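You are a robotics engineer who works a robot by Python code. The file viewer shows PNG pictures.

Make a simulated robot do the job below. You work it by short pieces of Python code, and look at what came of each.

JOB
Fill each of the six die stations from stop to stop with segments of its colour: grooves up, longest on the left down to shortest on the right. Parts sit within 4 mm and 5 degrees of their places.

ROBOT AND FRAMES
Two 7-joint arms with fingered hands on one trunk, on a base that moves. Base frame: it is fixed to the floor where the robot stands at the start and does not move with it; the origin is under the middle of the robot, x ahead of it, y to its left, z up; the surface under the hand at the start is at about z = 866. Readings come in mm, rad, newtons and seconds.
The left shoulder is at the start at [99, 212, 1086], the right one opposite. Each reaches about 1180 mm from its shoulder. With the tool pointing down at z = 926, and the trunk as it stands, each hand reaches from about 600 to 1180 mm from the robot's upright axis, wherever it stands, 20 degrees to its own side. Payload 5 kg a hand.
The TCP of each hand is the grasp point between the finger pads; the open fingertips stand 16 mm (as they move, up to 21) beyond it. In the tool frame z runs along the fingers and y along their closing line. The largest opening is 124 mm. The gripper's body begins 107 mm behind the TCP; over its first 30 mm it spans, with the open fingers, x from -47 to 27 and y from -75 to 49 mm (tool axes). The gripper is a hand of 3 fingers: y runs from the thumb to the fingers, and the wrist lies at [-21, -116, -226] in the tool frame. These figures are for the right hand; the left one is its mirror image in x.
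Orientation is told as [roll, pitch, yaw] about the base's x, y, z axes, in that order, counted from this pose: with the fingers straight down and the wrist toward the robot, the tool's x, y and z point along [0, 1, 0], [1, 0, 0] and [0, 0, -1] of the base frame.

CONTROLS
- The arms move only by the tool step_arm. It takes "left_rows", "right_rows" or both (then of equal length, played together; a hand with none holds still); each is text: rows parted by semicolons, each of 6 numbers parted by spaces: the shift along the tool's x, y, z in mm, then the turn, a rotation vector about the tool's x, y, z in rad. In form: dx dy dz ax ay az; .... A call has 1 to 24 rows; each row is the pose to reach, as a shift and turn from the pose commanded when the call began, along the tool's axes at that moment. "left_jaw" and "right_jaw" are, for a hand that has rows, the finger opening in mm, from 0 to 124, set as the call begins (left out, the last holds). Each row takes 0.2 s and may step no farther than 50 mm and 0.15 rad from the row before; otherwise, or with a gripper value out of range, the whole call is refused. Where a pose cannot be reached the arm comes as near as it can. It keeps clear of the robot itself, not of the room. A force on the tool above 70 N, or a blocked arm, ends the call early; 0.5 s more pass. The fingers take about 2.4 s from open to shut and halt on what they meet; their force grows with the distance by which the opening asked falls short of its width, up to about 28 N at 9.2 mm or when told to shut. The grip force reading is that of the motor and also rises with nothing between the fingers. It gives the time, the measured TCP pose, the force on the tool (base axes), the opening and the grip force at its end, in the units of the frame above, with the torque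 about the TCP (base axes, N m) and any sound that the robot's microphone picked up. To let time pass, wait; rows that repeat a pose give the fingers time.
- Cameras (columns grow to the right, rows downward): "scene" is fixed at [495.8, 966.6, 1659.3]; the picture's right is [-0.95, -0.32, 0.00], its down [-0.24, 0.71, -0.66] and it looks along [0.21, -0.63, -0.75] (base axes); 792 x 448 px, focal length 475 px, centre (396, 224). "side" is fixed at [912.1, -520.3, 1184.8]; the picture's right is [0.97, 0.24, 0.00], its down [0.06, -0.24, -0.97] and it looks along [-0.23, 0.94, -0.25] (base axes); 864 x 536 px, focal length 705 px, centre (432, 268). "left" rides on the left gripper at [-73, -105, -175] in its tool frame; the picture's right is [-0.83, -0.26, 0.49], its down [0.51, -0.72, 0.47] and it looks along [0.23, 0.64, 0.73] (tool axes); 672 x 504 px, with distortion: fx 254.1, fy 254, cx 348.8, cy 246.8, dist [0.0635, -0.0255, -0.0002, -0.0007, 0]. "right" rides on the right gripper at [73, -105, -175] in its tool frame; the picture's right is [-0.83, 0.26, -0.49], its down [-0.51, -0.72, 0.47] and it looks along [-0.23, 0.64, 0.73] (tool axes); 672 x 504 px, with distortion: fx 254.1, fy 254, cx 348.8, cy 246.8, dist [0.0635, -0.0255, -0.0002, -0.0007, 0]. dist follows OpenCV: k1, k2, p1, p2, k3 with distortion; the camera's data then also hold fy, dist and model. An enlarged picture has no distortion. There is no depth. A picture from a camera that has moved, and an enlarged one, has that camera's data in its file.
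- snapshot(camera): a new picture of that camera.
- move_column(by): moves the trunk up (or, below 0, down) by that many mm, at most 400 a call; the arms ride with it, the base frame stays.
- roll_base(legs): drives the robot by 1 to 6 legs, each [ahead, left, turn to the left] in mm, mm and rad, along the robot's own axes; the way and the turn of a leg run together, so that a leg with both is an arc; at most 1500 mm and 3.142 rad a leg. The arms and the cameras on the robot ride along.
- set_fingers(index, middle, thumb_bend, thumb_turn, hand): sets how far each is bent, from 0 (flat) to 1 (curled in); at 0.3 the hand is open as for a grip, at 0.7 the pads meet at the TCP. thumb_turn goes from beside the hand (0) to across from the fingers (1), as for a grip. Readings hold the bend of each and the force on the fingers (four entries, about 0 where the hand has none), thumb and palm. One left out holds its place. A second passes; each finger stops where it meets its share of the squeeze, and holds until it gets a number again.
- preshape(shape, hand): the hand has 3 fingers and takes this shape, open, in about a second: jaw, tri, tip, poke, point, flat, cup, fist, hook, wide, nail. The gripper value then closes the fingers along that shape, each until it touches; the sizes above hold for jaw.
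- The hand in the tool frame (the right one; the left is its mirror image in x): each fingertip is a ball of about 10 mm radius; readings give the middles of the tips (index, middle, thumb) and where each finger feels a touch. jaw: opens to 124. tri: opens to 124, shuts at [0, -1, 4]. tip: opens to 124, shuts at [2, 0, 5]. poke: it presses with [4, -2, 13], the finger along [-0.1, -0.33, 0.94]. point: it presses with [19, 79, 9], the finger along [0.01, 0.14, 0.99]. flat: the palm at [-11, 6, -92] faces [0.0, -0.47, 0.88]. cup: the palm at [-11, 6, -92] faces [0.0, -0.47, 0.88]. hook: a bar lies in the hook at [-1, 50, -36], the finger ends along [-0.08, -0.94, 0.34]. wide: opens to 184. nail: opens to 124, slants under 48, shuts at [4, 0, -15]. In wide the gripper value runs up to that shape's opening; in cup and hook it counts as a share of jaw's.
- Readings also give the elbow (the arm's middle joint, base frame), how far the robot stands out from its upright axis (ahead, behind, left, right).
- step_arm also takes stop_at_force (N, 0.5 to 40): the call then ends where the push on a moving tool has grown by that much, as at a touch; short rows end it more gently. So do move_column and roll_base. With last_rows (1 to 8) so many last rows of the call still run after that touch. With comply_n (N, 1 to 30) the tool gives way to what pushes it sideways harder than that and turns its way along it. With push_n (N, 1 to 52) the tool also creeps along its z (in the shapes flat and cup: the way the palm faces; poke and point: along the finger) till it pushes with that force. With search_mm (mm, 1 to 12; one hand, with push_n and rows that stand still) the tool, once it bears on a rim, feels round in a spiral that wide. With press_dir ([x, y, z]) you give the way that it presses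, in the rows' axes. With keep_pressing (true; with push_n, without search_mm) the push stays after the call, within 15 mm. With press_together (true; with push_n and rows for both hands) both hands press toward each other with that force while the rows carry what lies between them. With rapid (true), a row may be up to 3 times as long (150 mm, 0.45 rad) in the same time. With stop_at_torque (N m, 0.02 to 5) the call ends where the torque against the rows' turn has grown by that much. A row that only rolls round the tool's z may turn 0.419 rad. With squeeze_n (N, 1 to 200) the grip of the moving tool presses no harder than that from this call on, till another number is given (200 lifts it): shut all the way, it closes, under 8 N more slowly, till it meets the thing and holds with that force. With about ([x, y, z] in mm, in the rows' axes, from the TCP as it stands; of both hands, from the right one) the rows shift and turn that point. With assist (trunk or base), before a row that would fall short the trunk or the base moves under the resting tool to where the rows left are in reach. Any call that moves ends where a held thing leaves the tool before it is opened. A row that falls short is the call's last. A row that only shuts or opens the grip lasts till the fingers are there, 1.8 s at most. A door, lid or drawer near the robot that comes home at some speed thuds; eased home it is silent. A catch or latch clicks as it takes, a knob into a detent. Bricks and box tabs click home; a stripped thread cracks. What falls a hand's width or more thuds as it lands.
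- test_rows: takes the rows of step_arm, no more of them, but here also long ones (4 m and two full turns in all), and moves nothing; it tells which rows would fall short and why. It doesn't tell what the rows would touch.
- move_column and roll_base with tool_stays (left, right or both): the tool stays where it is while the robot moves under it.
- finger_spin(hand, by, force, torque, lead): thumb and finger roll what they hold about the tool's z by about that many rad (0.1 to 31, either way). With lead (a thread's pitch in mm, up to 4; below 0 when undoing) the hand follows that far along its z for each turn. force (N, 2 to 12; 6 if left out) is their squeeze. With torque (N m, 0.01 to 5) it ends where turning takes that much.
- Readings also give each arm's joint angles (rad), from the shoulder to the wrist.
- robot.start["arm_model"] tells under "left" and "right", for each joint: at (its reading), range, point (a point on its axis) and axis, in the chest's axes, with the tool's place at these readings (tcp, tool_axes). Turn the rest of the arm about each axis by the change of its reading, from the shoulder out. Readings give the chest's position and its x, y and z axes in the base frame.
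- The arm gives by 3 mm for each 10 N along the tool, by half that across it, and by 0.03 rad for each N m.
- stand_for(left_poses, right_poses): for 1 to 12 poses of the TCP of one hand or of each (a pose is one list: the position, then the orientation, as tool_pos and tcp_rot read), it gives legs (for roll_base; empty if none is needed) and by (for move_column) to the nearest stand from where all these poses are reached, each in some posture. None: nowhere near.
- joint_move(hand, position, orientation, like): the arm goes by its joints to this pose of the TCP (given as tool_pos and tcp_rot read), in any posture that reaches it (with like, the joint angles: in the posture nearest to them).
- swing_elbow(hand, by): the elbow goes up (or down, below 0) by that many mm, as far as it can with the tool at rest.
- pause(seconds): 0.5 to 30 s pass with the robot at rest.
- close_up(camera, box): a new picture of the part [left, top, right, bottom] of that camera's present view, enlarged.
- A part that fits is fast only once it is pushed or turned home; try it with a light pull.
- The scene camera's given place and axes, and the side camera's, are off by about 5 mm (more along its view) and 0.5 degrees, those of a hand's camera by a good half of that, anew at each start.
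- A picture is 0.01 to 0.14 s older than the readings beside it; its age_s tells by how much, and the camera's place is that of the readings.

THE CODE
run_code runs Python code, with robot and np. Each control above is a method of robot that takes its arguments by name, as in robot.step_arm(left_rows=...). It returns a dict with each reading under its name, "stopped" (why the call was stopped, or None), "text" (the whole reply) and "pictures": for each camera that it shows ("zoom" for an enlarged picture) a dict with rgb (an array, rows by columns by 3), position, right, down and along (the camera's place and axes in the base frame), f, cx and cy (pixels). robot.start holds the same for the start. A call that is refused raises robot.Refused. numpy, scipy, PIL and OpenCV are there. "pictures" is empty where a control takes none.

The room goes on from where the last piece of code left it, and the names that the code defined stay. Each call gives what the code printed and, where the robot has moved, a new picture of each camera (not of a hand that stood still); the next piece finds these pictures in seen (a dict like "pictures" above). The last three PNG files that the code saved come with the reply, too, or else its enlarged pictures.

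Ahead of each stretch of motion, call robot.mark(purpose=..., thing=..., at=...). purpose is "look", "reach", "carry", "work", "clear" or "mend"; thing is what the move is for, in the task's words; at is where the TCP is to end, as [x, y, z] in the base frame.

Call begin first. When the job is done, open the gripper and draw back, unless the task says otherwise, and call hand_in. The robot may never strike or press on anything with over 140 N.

Request:
begin()

```text
The code runs in /workdir/runs/start0.
time_s: 0.0
left_tool_pos: [421.2, 533.5, 1107.7]
left_tcp_rot: [-0.001, 0.0, 0.0]
left_ft_force: [-0.3, 0.2, 0.1]
left_wrist_torque: [0.0, -0.01, 0.04]
left_grip_width: 123.6
left_grasp_force: 0.0
left_shape: jaw
left_bend: [0.3, 0.3, 0.3, 0.97]
left_finger forces: [0.0, 0.0, 0.1, 0.0, 0.0, 0.0]
left_fingertips: [[-9.2, 71.1, 3.8], [16.2, 70.4, 4.6], [0.3, -71.8, 1.7]]
left_joint angles: [0.34, 1.258, 1.253, 2.232, 1.604, -1.913, 0.386]
left_elbow: [77.6, 676.0, 974.1]
right_tool_pos: [683.0, 123.4, 1108.0]
right_tcp_rot: [0.0, -0.001, 0.0]
right_ft_force: [-0.3, 0.0, 0.1]
right_wrist_torque: [0.01, 0.0, -0.01]
right_grip_width: 123.3
right_grasp_force: 0.0
right_shape: jaw
right_bend: [0.3, 0.3, 0.3, 0.97]
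right_finger forces: [0.0, 0.0, 0.0, 0.0, 0.1, 0.0]
right_fingertips: [[8.9, 71.0, 3.8], [-16.1, 71.8, 4.3], [-0.1, -71.8, 2.1]]
right_joint angles: [2.243, 0.225, -1.065, 1.84, 1.04, -2.011, 1.34]
right_elbow: [572.7, -288.3, 1123.6]
trunk travel left (down, up): [-275.0, 288.0]
robot x, y, heading: [-0.8, 0.2, -0.001]
stands out: [778.0, 297.0, 756.0, 367.0]
chest position: [82.2, -0.7, 1098.4]
chest axes: [[0.8074, 0.0, -0.59], [0.0, 1.0, 0.0], [0.59, 0.0, 0.8074]]
at 0 s; pictures: scene, right, left, side
```

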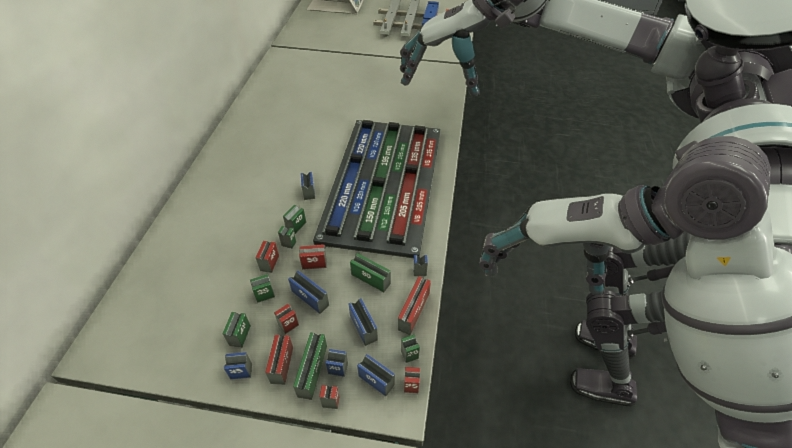

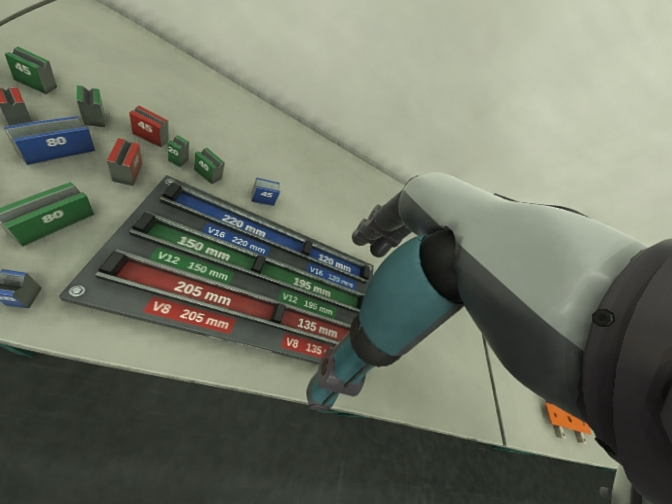

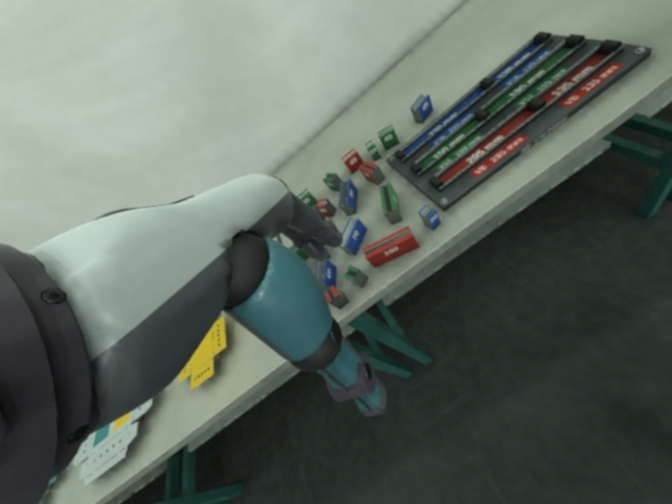

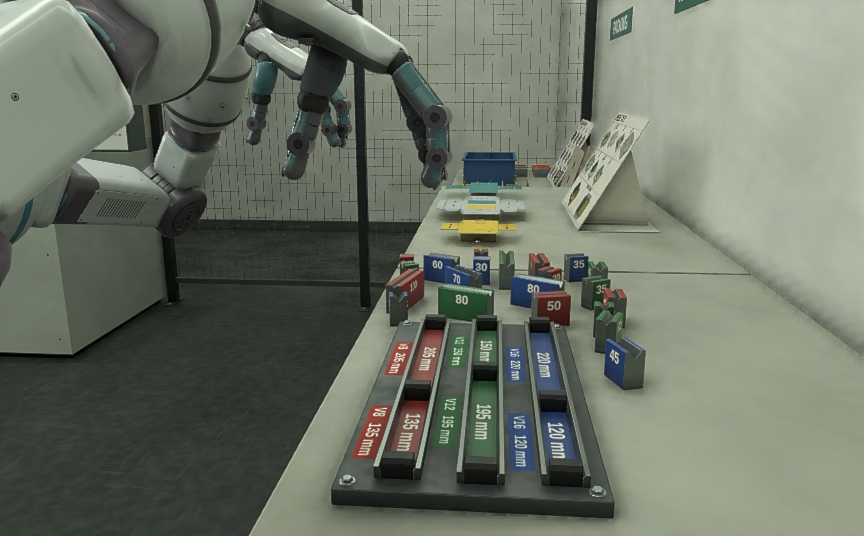

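```python
import json, os
from PIL import Image
print(robot.start.keys())
for k,v in robot.start['pictures'].items():
    print(k, {kk:(vv if kk!='rgb' else vv.shape) for kk,vv in v.items()})
print(robot.start['arm_model'])
z1=robot.close_up(camera='scene', box=[210,240,440,420])
z2=robot.close_up(camera='scene', box=[250,110,460,280])
z3=robot.close_up(camera='side', box=[370,230,670,400])
print(z1['text'])
```

```text
dict_keys(['stopped', 'text', 'time_s', 'left_tool_pos', 'left_tcp_rot', 'left_ft_force', 'left_wrist_torque', 'left_grip_width', 'left_grasp_force', 'left_shape', 'left_bend', 'left_finger forces', 'left_fingertips', 'left_joint angles', 'left_elbow', 'right_tool_pos', 'right_tcp_rot', 'right_ft_force', 'right_wrist_torque', 'right_grip_width', 'right_grasp_force', 'right_shape', 'right_bend', 'right_finger forces', 'right_fingertips', 'right_joint angles', 'right_elbow', 'trunk travel left (down, up)', 'robot x, y, heading', 'stands out', 'chest position', 'chest axes', 'pictures', 'arm_model'])
scene {'position': array([ 495.8,  966.6, 1659.3]), 'right': array([-0.948 , -0.3182,  0.    ]), 'down': array([-0.2391,  0.7125, -0.6597]), 'along': array([ 0.2099, -0.6254, -0.7515]), 'f': 475.4, 'cx': 396.0, 'cy': 224.0, 'age_s': 0.111, 'rgb': (448, 792, 3)}
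right {'position': array([ 576.2,  196. , 1283.8]), 'right': array([ 0.2616, -0.8297,  0.4931]), 'down': array([-0.7207, -0.5077, -0.472 ]), 'along': array([ 0.642 , -0.2318, -0.7308]), 'f': 254.1, 'cx': 348.8, 'cy': 246.8, 'fy': 254.0, 'dist': array([ 0.0635, -0.0255, -0.0002, -0.0007,  0.    ]), 'model': 'radial', 'age_s': 0.129, 'rgb': (504, 672, 3)}
left {'position': array([ 314. ,  460. , 1280.1]), 'right': array([-0.2623, -0.8301, -0.4919]), 'down': array([-0.7213,  0.5073, -0.4715]), 'along': array([ 0.641 ,  0.2312, -0.7319]), 'f': 254.1, 'cx': 348.8, 'cy': 246.8, 'fy': 254.0, 'dist': array([ 0.0635, -0.0255, -0.0002, -0.0007,  0.    ]), 'model': 'radial', 'age_s': 0.117, 'rgb': (504, 672, 3)}
side {'position': array([ 912.1, -520.3, 1184.8]), 'right': array([0.9707, 0.2403, 0.    ]), 'down': array([ 0.0599, -0.2418, -0.9685]), 'along': array([-0.2327,  0.9401, -0.2491]), 'f': 704.8, 'cx': 432.0, 'cy': 268.0, 'age_s': 0.122, 'rgb': (536, 864, 3)}
{'left': {'at': [0.34034, 1.25838, 1.25332, 2.23175, 1.60326, -1.91358, 0.38502], 'range': [[-1.15192, 2.96706], [-0.40143, 2.56563], [-2.56563, 2.56563], [0.03491, 2.51327], [-2.86234, 2.86234], [-2.00713, 2.00713], [-3.00197, 3.00197]], 'point': [[20.0, 128.0, 0.0], [20.0, 211.7, 0.0], [34.7, 348.3, -41.6], [68.8, 677.5, -104.3], [61.8, 660.9, 40.4], [41.1, 554.7, 320.6], [93.8, 554.7, 304.6]], 'axis': [[0.0, -1.0, 0.0], [0.9426, 0.0, 0.3338], [-0.1026, -0.9516, 0.2897], [0.9947, -0.096, 0.037], [0.0689, 0.3536, -0.9329], [-0.1087, -0.9268, -0.3594], [-0.9571, -0.0001, 0.2897]], 'slides': [False, False, False, False, False, False, False], 'tcp': [267.7, 533.4, 206.8], 'tool_axes': [[-0.0001, 1.0, -0.0001], [0.8074, 0.0001, 0.59], [0.59, 0.0, -0.8074]]}, 'right': {'at': [2.2431, 0.22427, -1.06448, 1.83923, 1.04057, -2.00992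, 1.33989], 'range': [[-1.15192, 2.96706], [-0.40143, 2.56563], [-2.56563, 2.56563], [0.03491, 2.51327], [-2.86234, 2.86234], [-2.00713, 2.00713], [-3.00197, 3.00197]], 'point': [[20.0, -127.9, 0.0], [20.0, -211.7, 0.0], [129.5, -243.7, 87.1], [379.5, -287.5, 308.4], [355.5, -162.6, 379.7], [251.4, 102.0, 476.2], [304.0, 102.0, 460.3]], 'axis': [[0.0, -1.0, 0.0], [0.6228, 0.0, -0.7824], [0.7628, -0.2224, 0.6071], [-0.629, -0.4728, 0.6171], [-0.3468, 0.8811, 0.3216], [0.2821, -0.229, 0.9316], [0.9571, -0.0002, -0.2898]], 'slides': [False, False, False, False, False, False, False], 'tcp': [477.9, 123.3, 362.5], 'tool_axes': [[0.0002, 1.0, 0.0002], [0.8075, -0.0003, 0.5899], [0.5899, 0.0, -0.8075]]}}
2.49 times; it has an f, cx and cy of its own
at 0 s; pictures: 002_zoom.png, 003_zoom.png, 004_zoom.png
```

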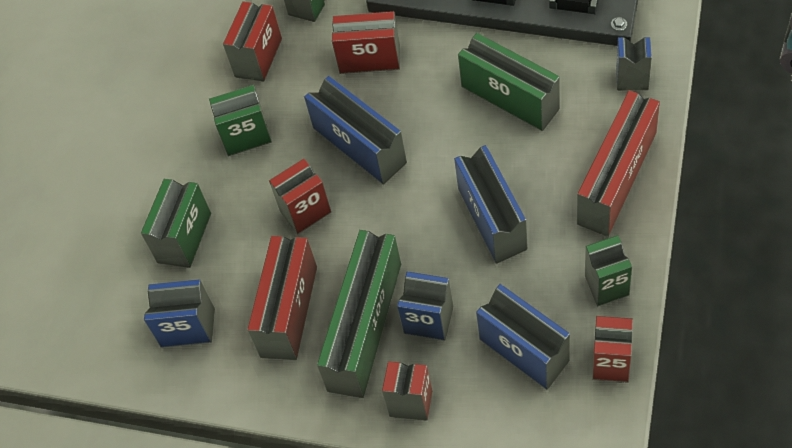

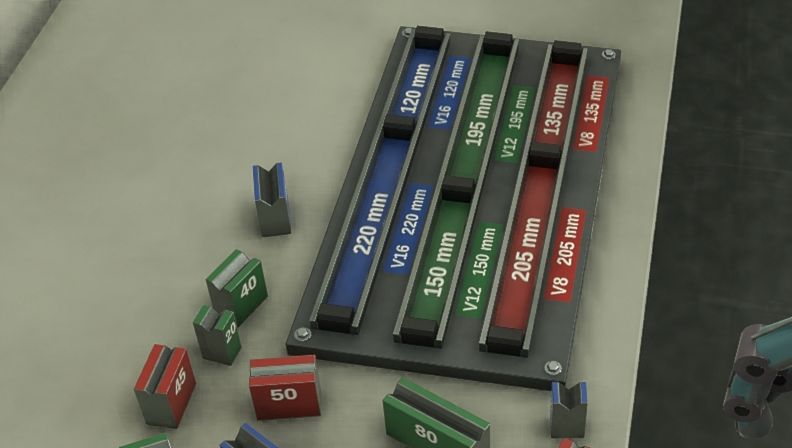

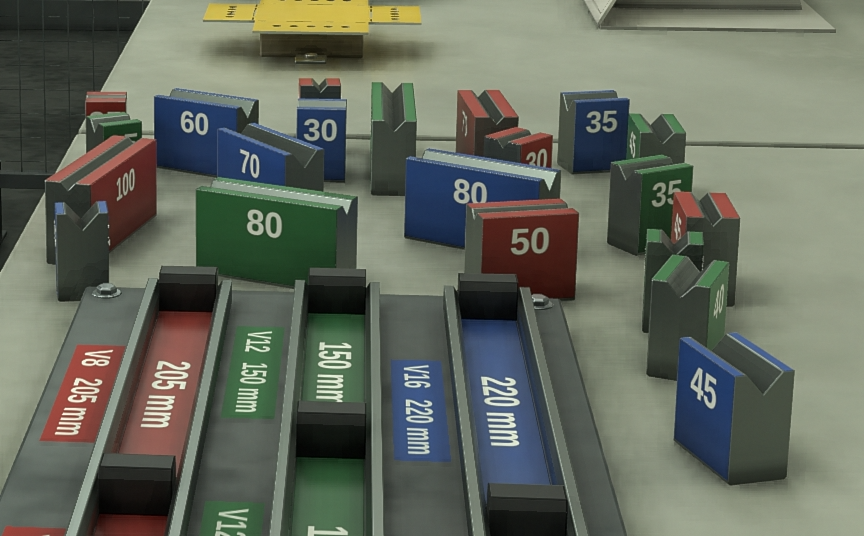

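```python
import cv2
print({k:(v if k!='rgb' else v.shape) for k,v in z1['pictures']['zoom'].items()})
def zoom(cam, box):
    r=robot.close_up(camera=cam, box=[float(b) for b in box])
    return r['pictures']['zoom']
t=zoom('scene',[264,300,396,374.67])
print({k:(v if k!='rgb' else v.shape) for k,v in t.items()})
t=zoom('right',[0,100,112,184])
print({k:(v if k!='rgb' else v.shape) for k,v in t.items()})
t=zoom('side',[380,240,524,329.33])
print({k:(v if k!='rgb' else v.shape) for k,v in t.items()})
print(os.listdir('.'))
```

```text
{'position': array([ 495.8,  966.6, 1659.3]), 'right': array([-0.948 , -0.3182,  0.    ]), 'down': array([-0.2391,  0.7125, -0.6597]), 'along': array([ 0.2099, -0.6254, -0.7515]), 'f': 1183.3, 'cx': 572.7, 'cy': -39.8, 'age_s': 0.111, 'rgb': (448, 792, 3)}
{'position': array([ 495.8,  966.6, 1659.3]), 'right': array([-0.948 , -0.3182,  0.    ]), 'down': array([-0.2391,  0.7125, -0.6597]), 'along': array([ 0.2099, -0.6254, -0.7515]), 'f': 2851.4, 'cx': 791.8, 'cy': -455.8, 'age_s': 0.111, 'rgb': (448, 792, 3)}
{'position': array([ 576.2,  196. , 1283.8]), 'right': array([ 0.2616, -0.8297,  0.4931]), 'down': array([-0.7207, -0.5077, -0.472 ]), 'along': array([ 0.642 , -0.2318, -0.7308]), 'f': 1505.4, 'cx': 2018.8, 'cy': 856.5, 'age_s': 0.129, 'rgb': (506, 672, 3)}
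{'position': array([ 912.1, -520.3, 1184.8]), 'right': array([0.9707, 0.2403, 0.    ]), 'down': array([ 0.0599, -0.2418, -0.9685]), 'along': array([-0.2327,  0.9401, -0.2491]), 'f': 4228.8, 'cx': 312.0, 'cy': 168.1, 'age_s': 0.122, 'rgb': (536, 864, 3)}
['now.json', '.link', '.new', '.mark', '.shown', 'printed.txt', 'pics']
at 0 s; pictures: 005_zoom.png, 006_zoom.png, 007_zoom.png
```

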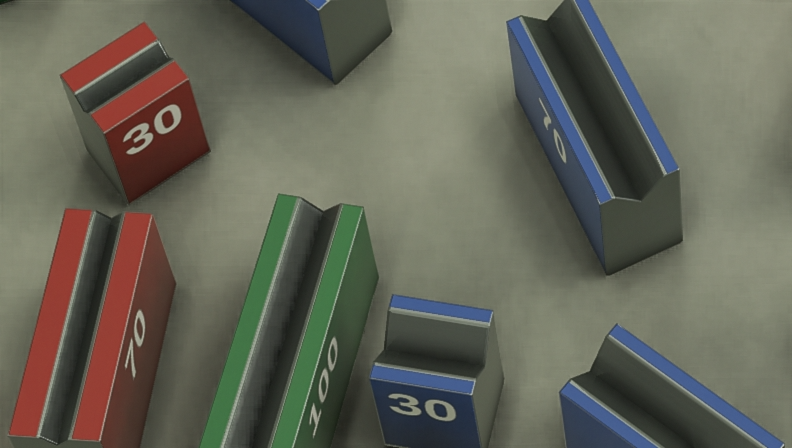

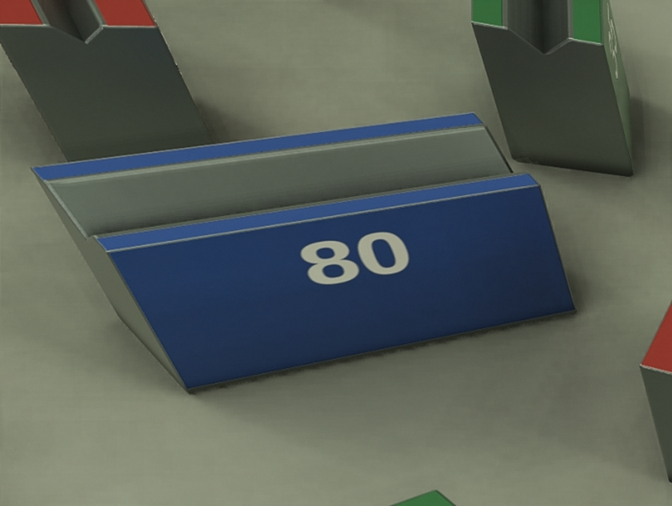

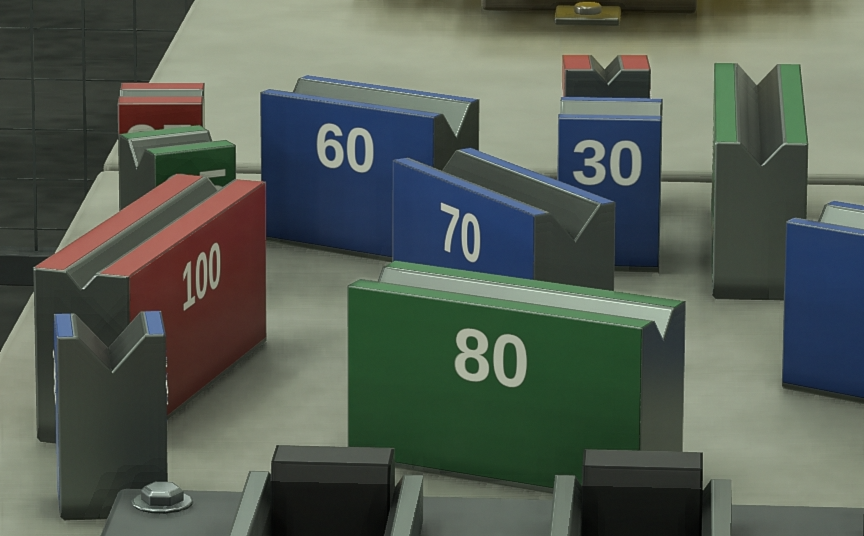

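```python
SZ={'scene':(792,448),'side':(864,536),'left':(672,504),'right':(672,504)}
def mosaic(cam, box, k=6.0):
    W,H=SZ[cam]
    tw,th=W/k,H/k
    nx=int(np.ceil((box[2]-box[0])/(tw*0.9))); ny=int(np.ceil((box[3]-box[1])/(th*0.9)))
    xs=np.linspace(box[0],max(box[0],box[2]-tw),nx); ys=np.linspace(box[1],max(box[1],box[3]-th),ny)
    if nx>1 and xs[1]-xs[0]>tw*0.93: xs=np.linspace(box[0],box[2]-tw,nx+1)
    if ny>1 and ys[1]-ys[0]>th*0.93: ys=np.linspace(box[1],box[3]-th,ny+1)
    tiles=[zoom(cam,[x,y,min(W,x+tw),min(H,y+th)]) for y in ys for x in xs]
    f={'scene':475.4,'side':704.8,'left':254.1,'right':254.1}[cam]*k
    u0=min((0-t['cx'])/t['f'] for t in tiles); u1=max((t['rgb'].shape[1]-t['cx'])/t['f'] for t in tiles)
    v0=min((0-t['cy'])/t['f'] for t in tiles); v1=max((t['rgb'].shape[0]-t['cy'])/t['f'] for t in tiles)
    cx=-u0*f; cy=-v0*f; w=int((u1-u0)*f); h=int((v1-v0)*f)
    out=np.zeros((h,w,3),np.uint8)
    for t in tiles:
        s=f/t['f']
        # continuous coordinates: pixel i covers [i,i+1]
        M=np.array([[s,0,cx-s*t['cx']+0.5*s-0.5],[0,s,cy-s*t['cy']+0.5*s-0.5]])
        im=cv2.warpAffine(t['rgb'],M,(w,h),flags=cv2.INTER_LINEAR)
        m=np.zeros(t['rgb'].shape[:2],np.uint8); m[2:-2,2:-2]=255
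        m=cv2.warpAffine(m,M,(w,h),flags=cv2.INTER_NEAREST)>0
        out[m]=im[m]
    t=tiles[0]
    return dict(rgb=out,f=f,cx=cx,cy=cy,position=np.array(t['position']),right=np.array(t['right']),down=np.array(t['down']),along=np.array(t['along']))
M0={}
M0['scene']=mosaic('scene',[210,110,450,420])
M0['side']=mosaic('side',[320,235,660,530])
M0['right']=mosaic('right',[0,30,385,380])
M0['left']=mosaic('left',[280,20,665,320])
for k,v in M0.items():
    print(k,v['rgb'].shape,v['f'],v['cx'],v['cy'])
    Image.fromarray(v['rgb']).save(f'm0_{k}.png')
```

```text
scene (1859, 1440, 3) 2852.3999999999996 1116.0912814757662 683.9397769516728
side (1770, 2039, 3) 4228.799999999999 671.9999999999999 198.09999999999997
right (2110, 2325, 3) 1524.6 2107.8741607324514 1318.8753814852491
left (1788, 2292, 3) 1524.6 410.49222323879223 1349.838947368421
at 0 s; pictures: m0_scene.png
```

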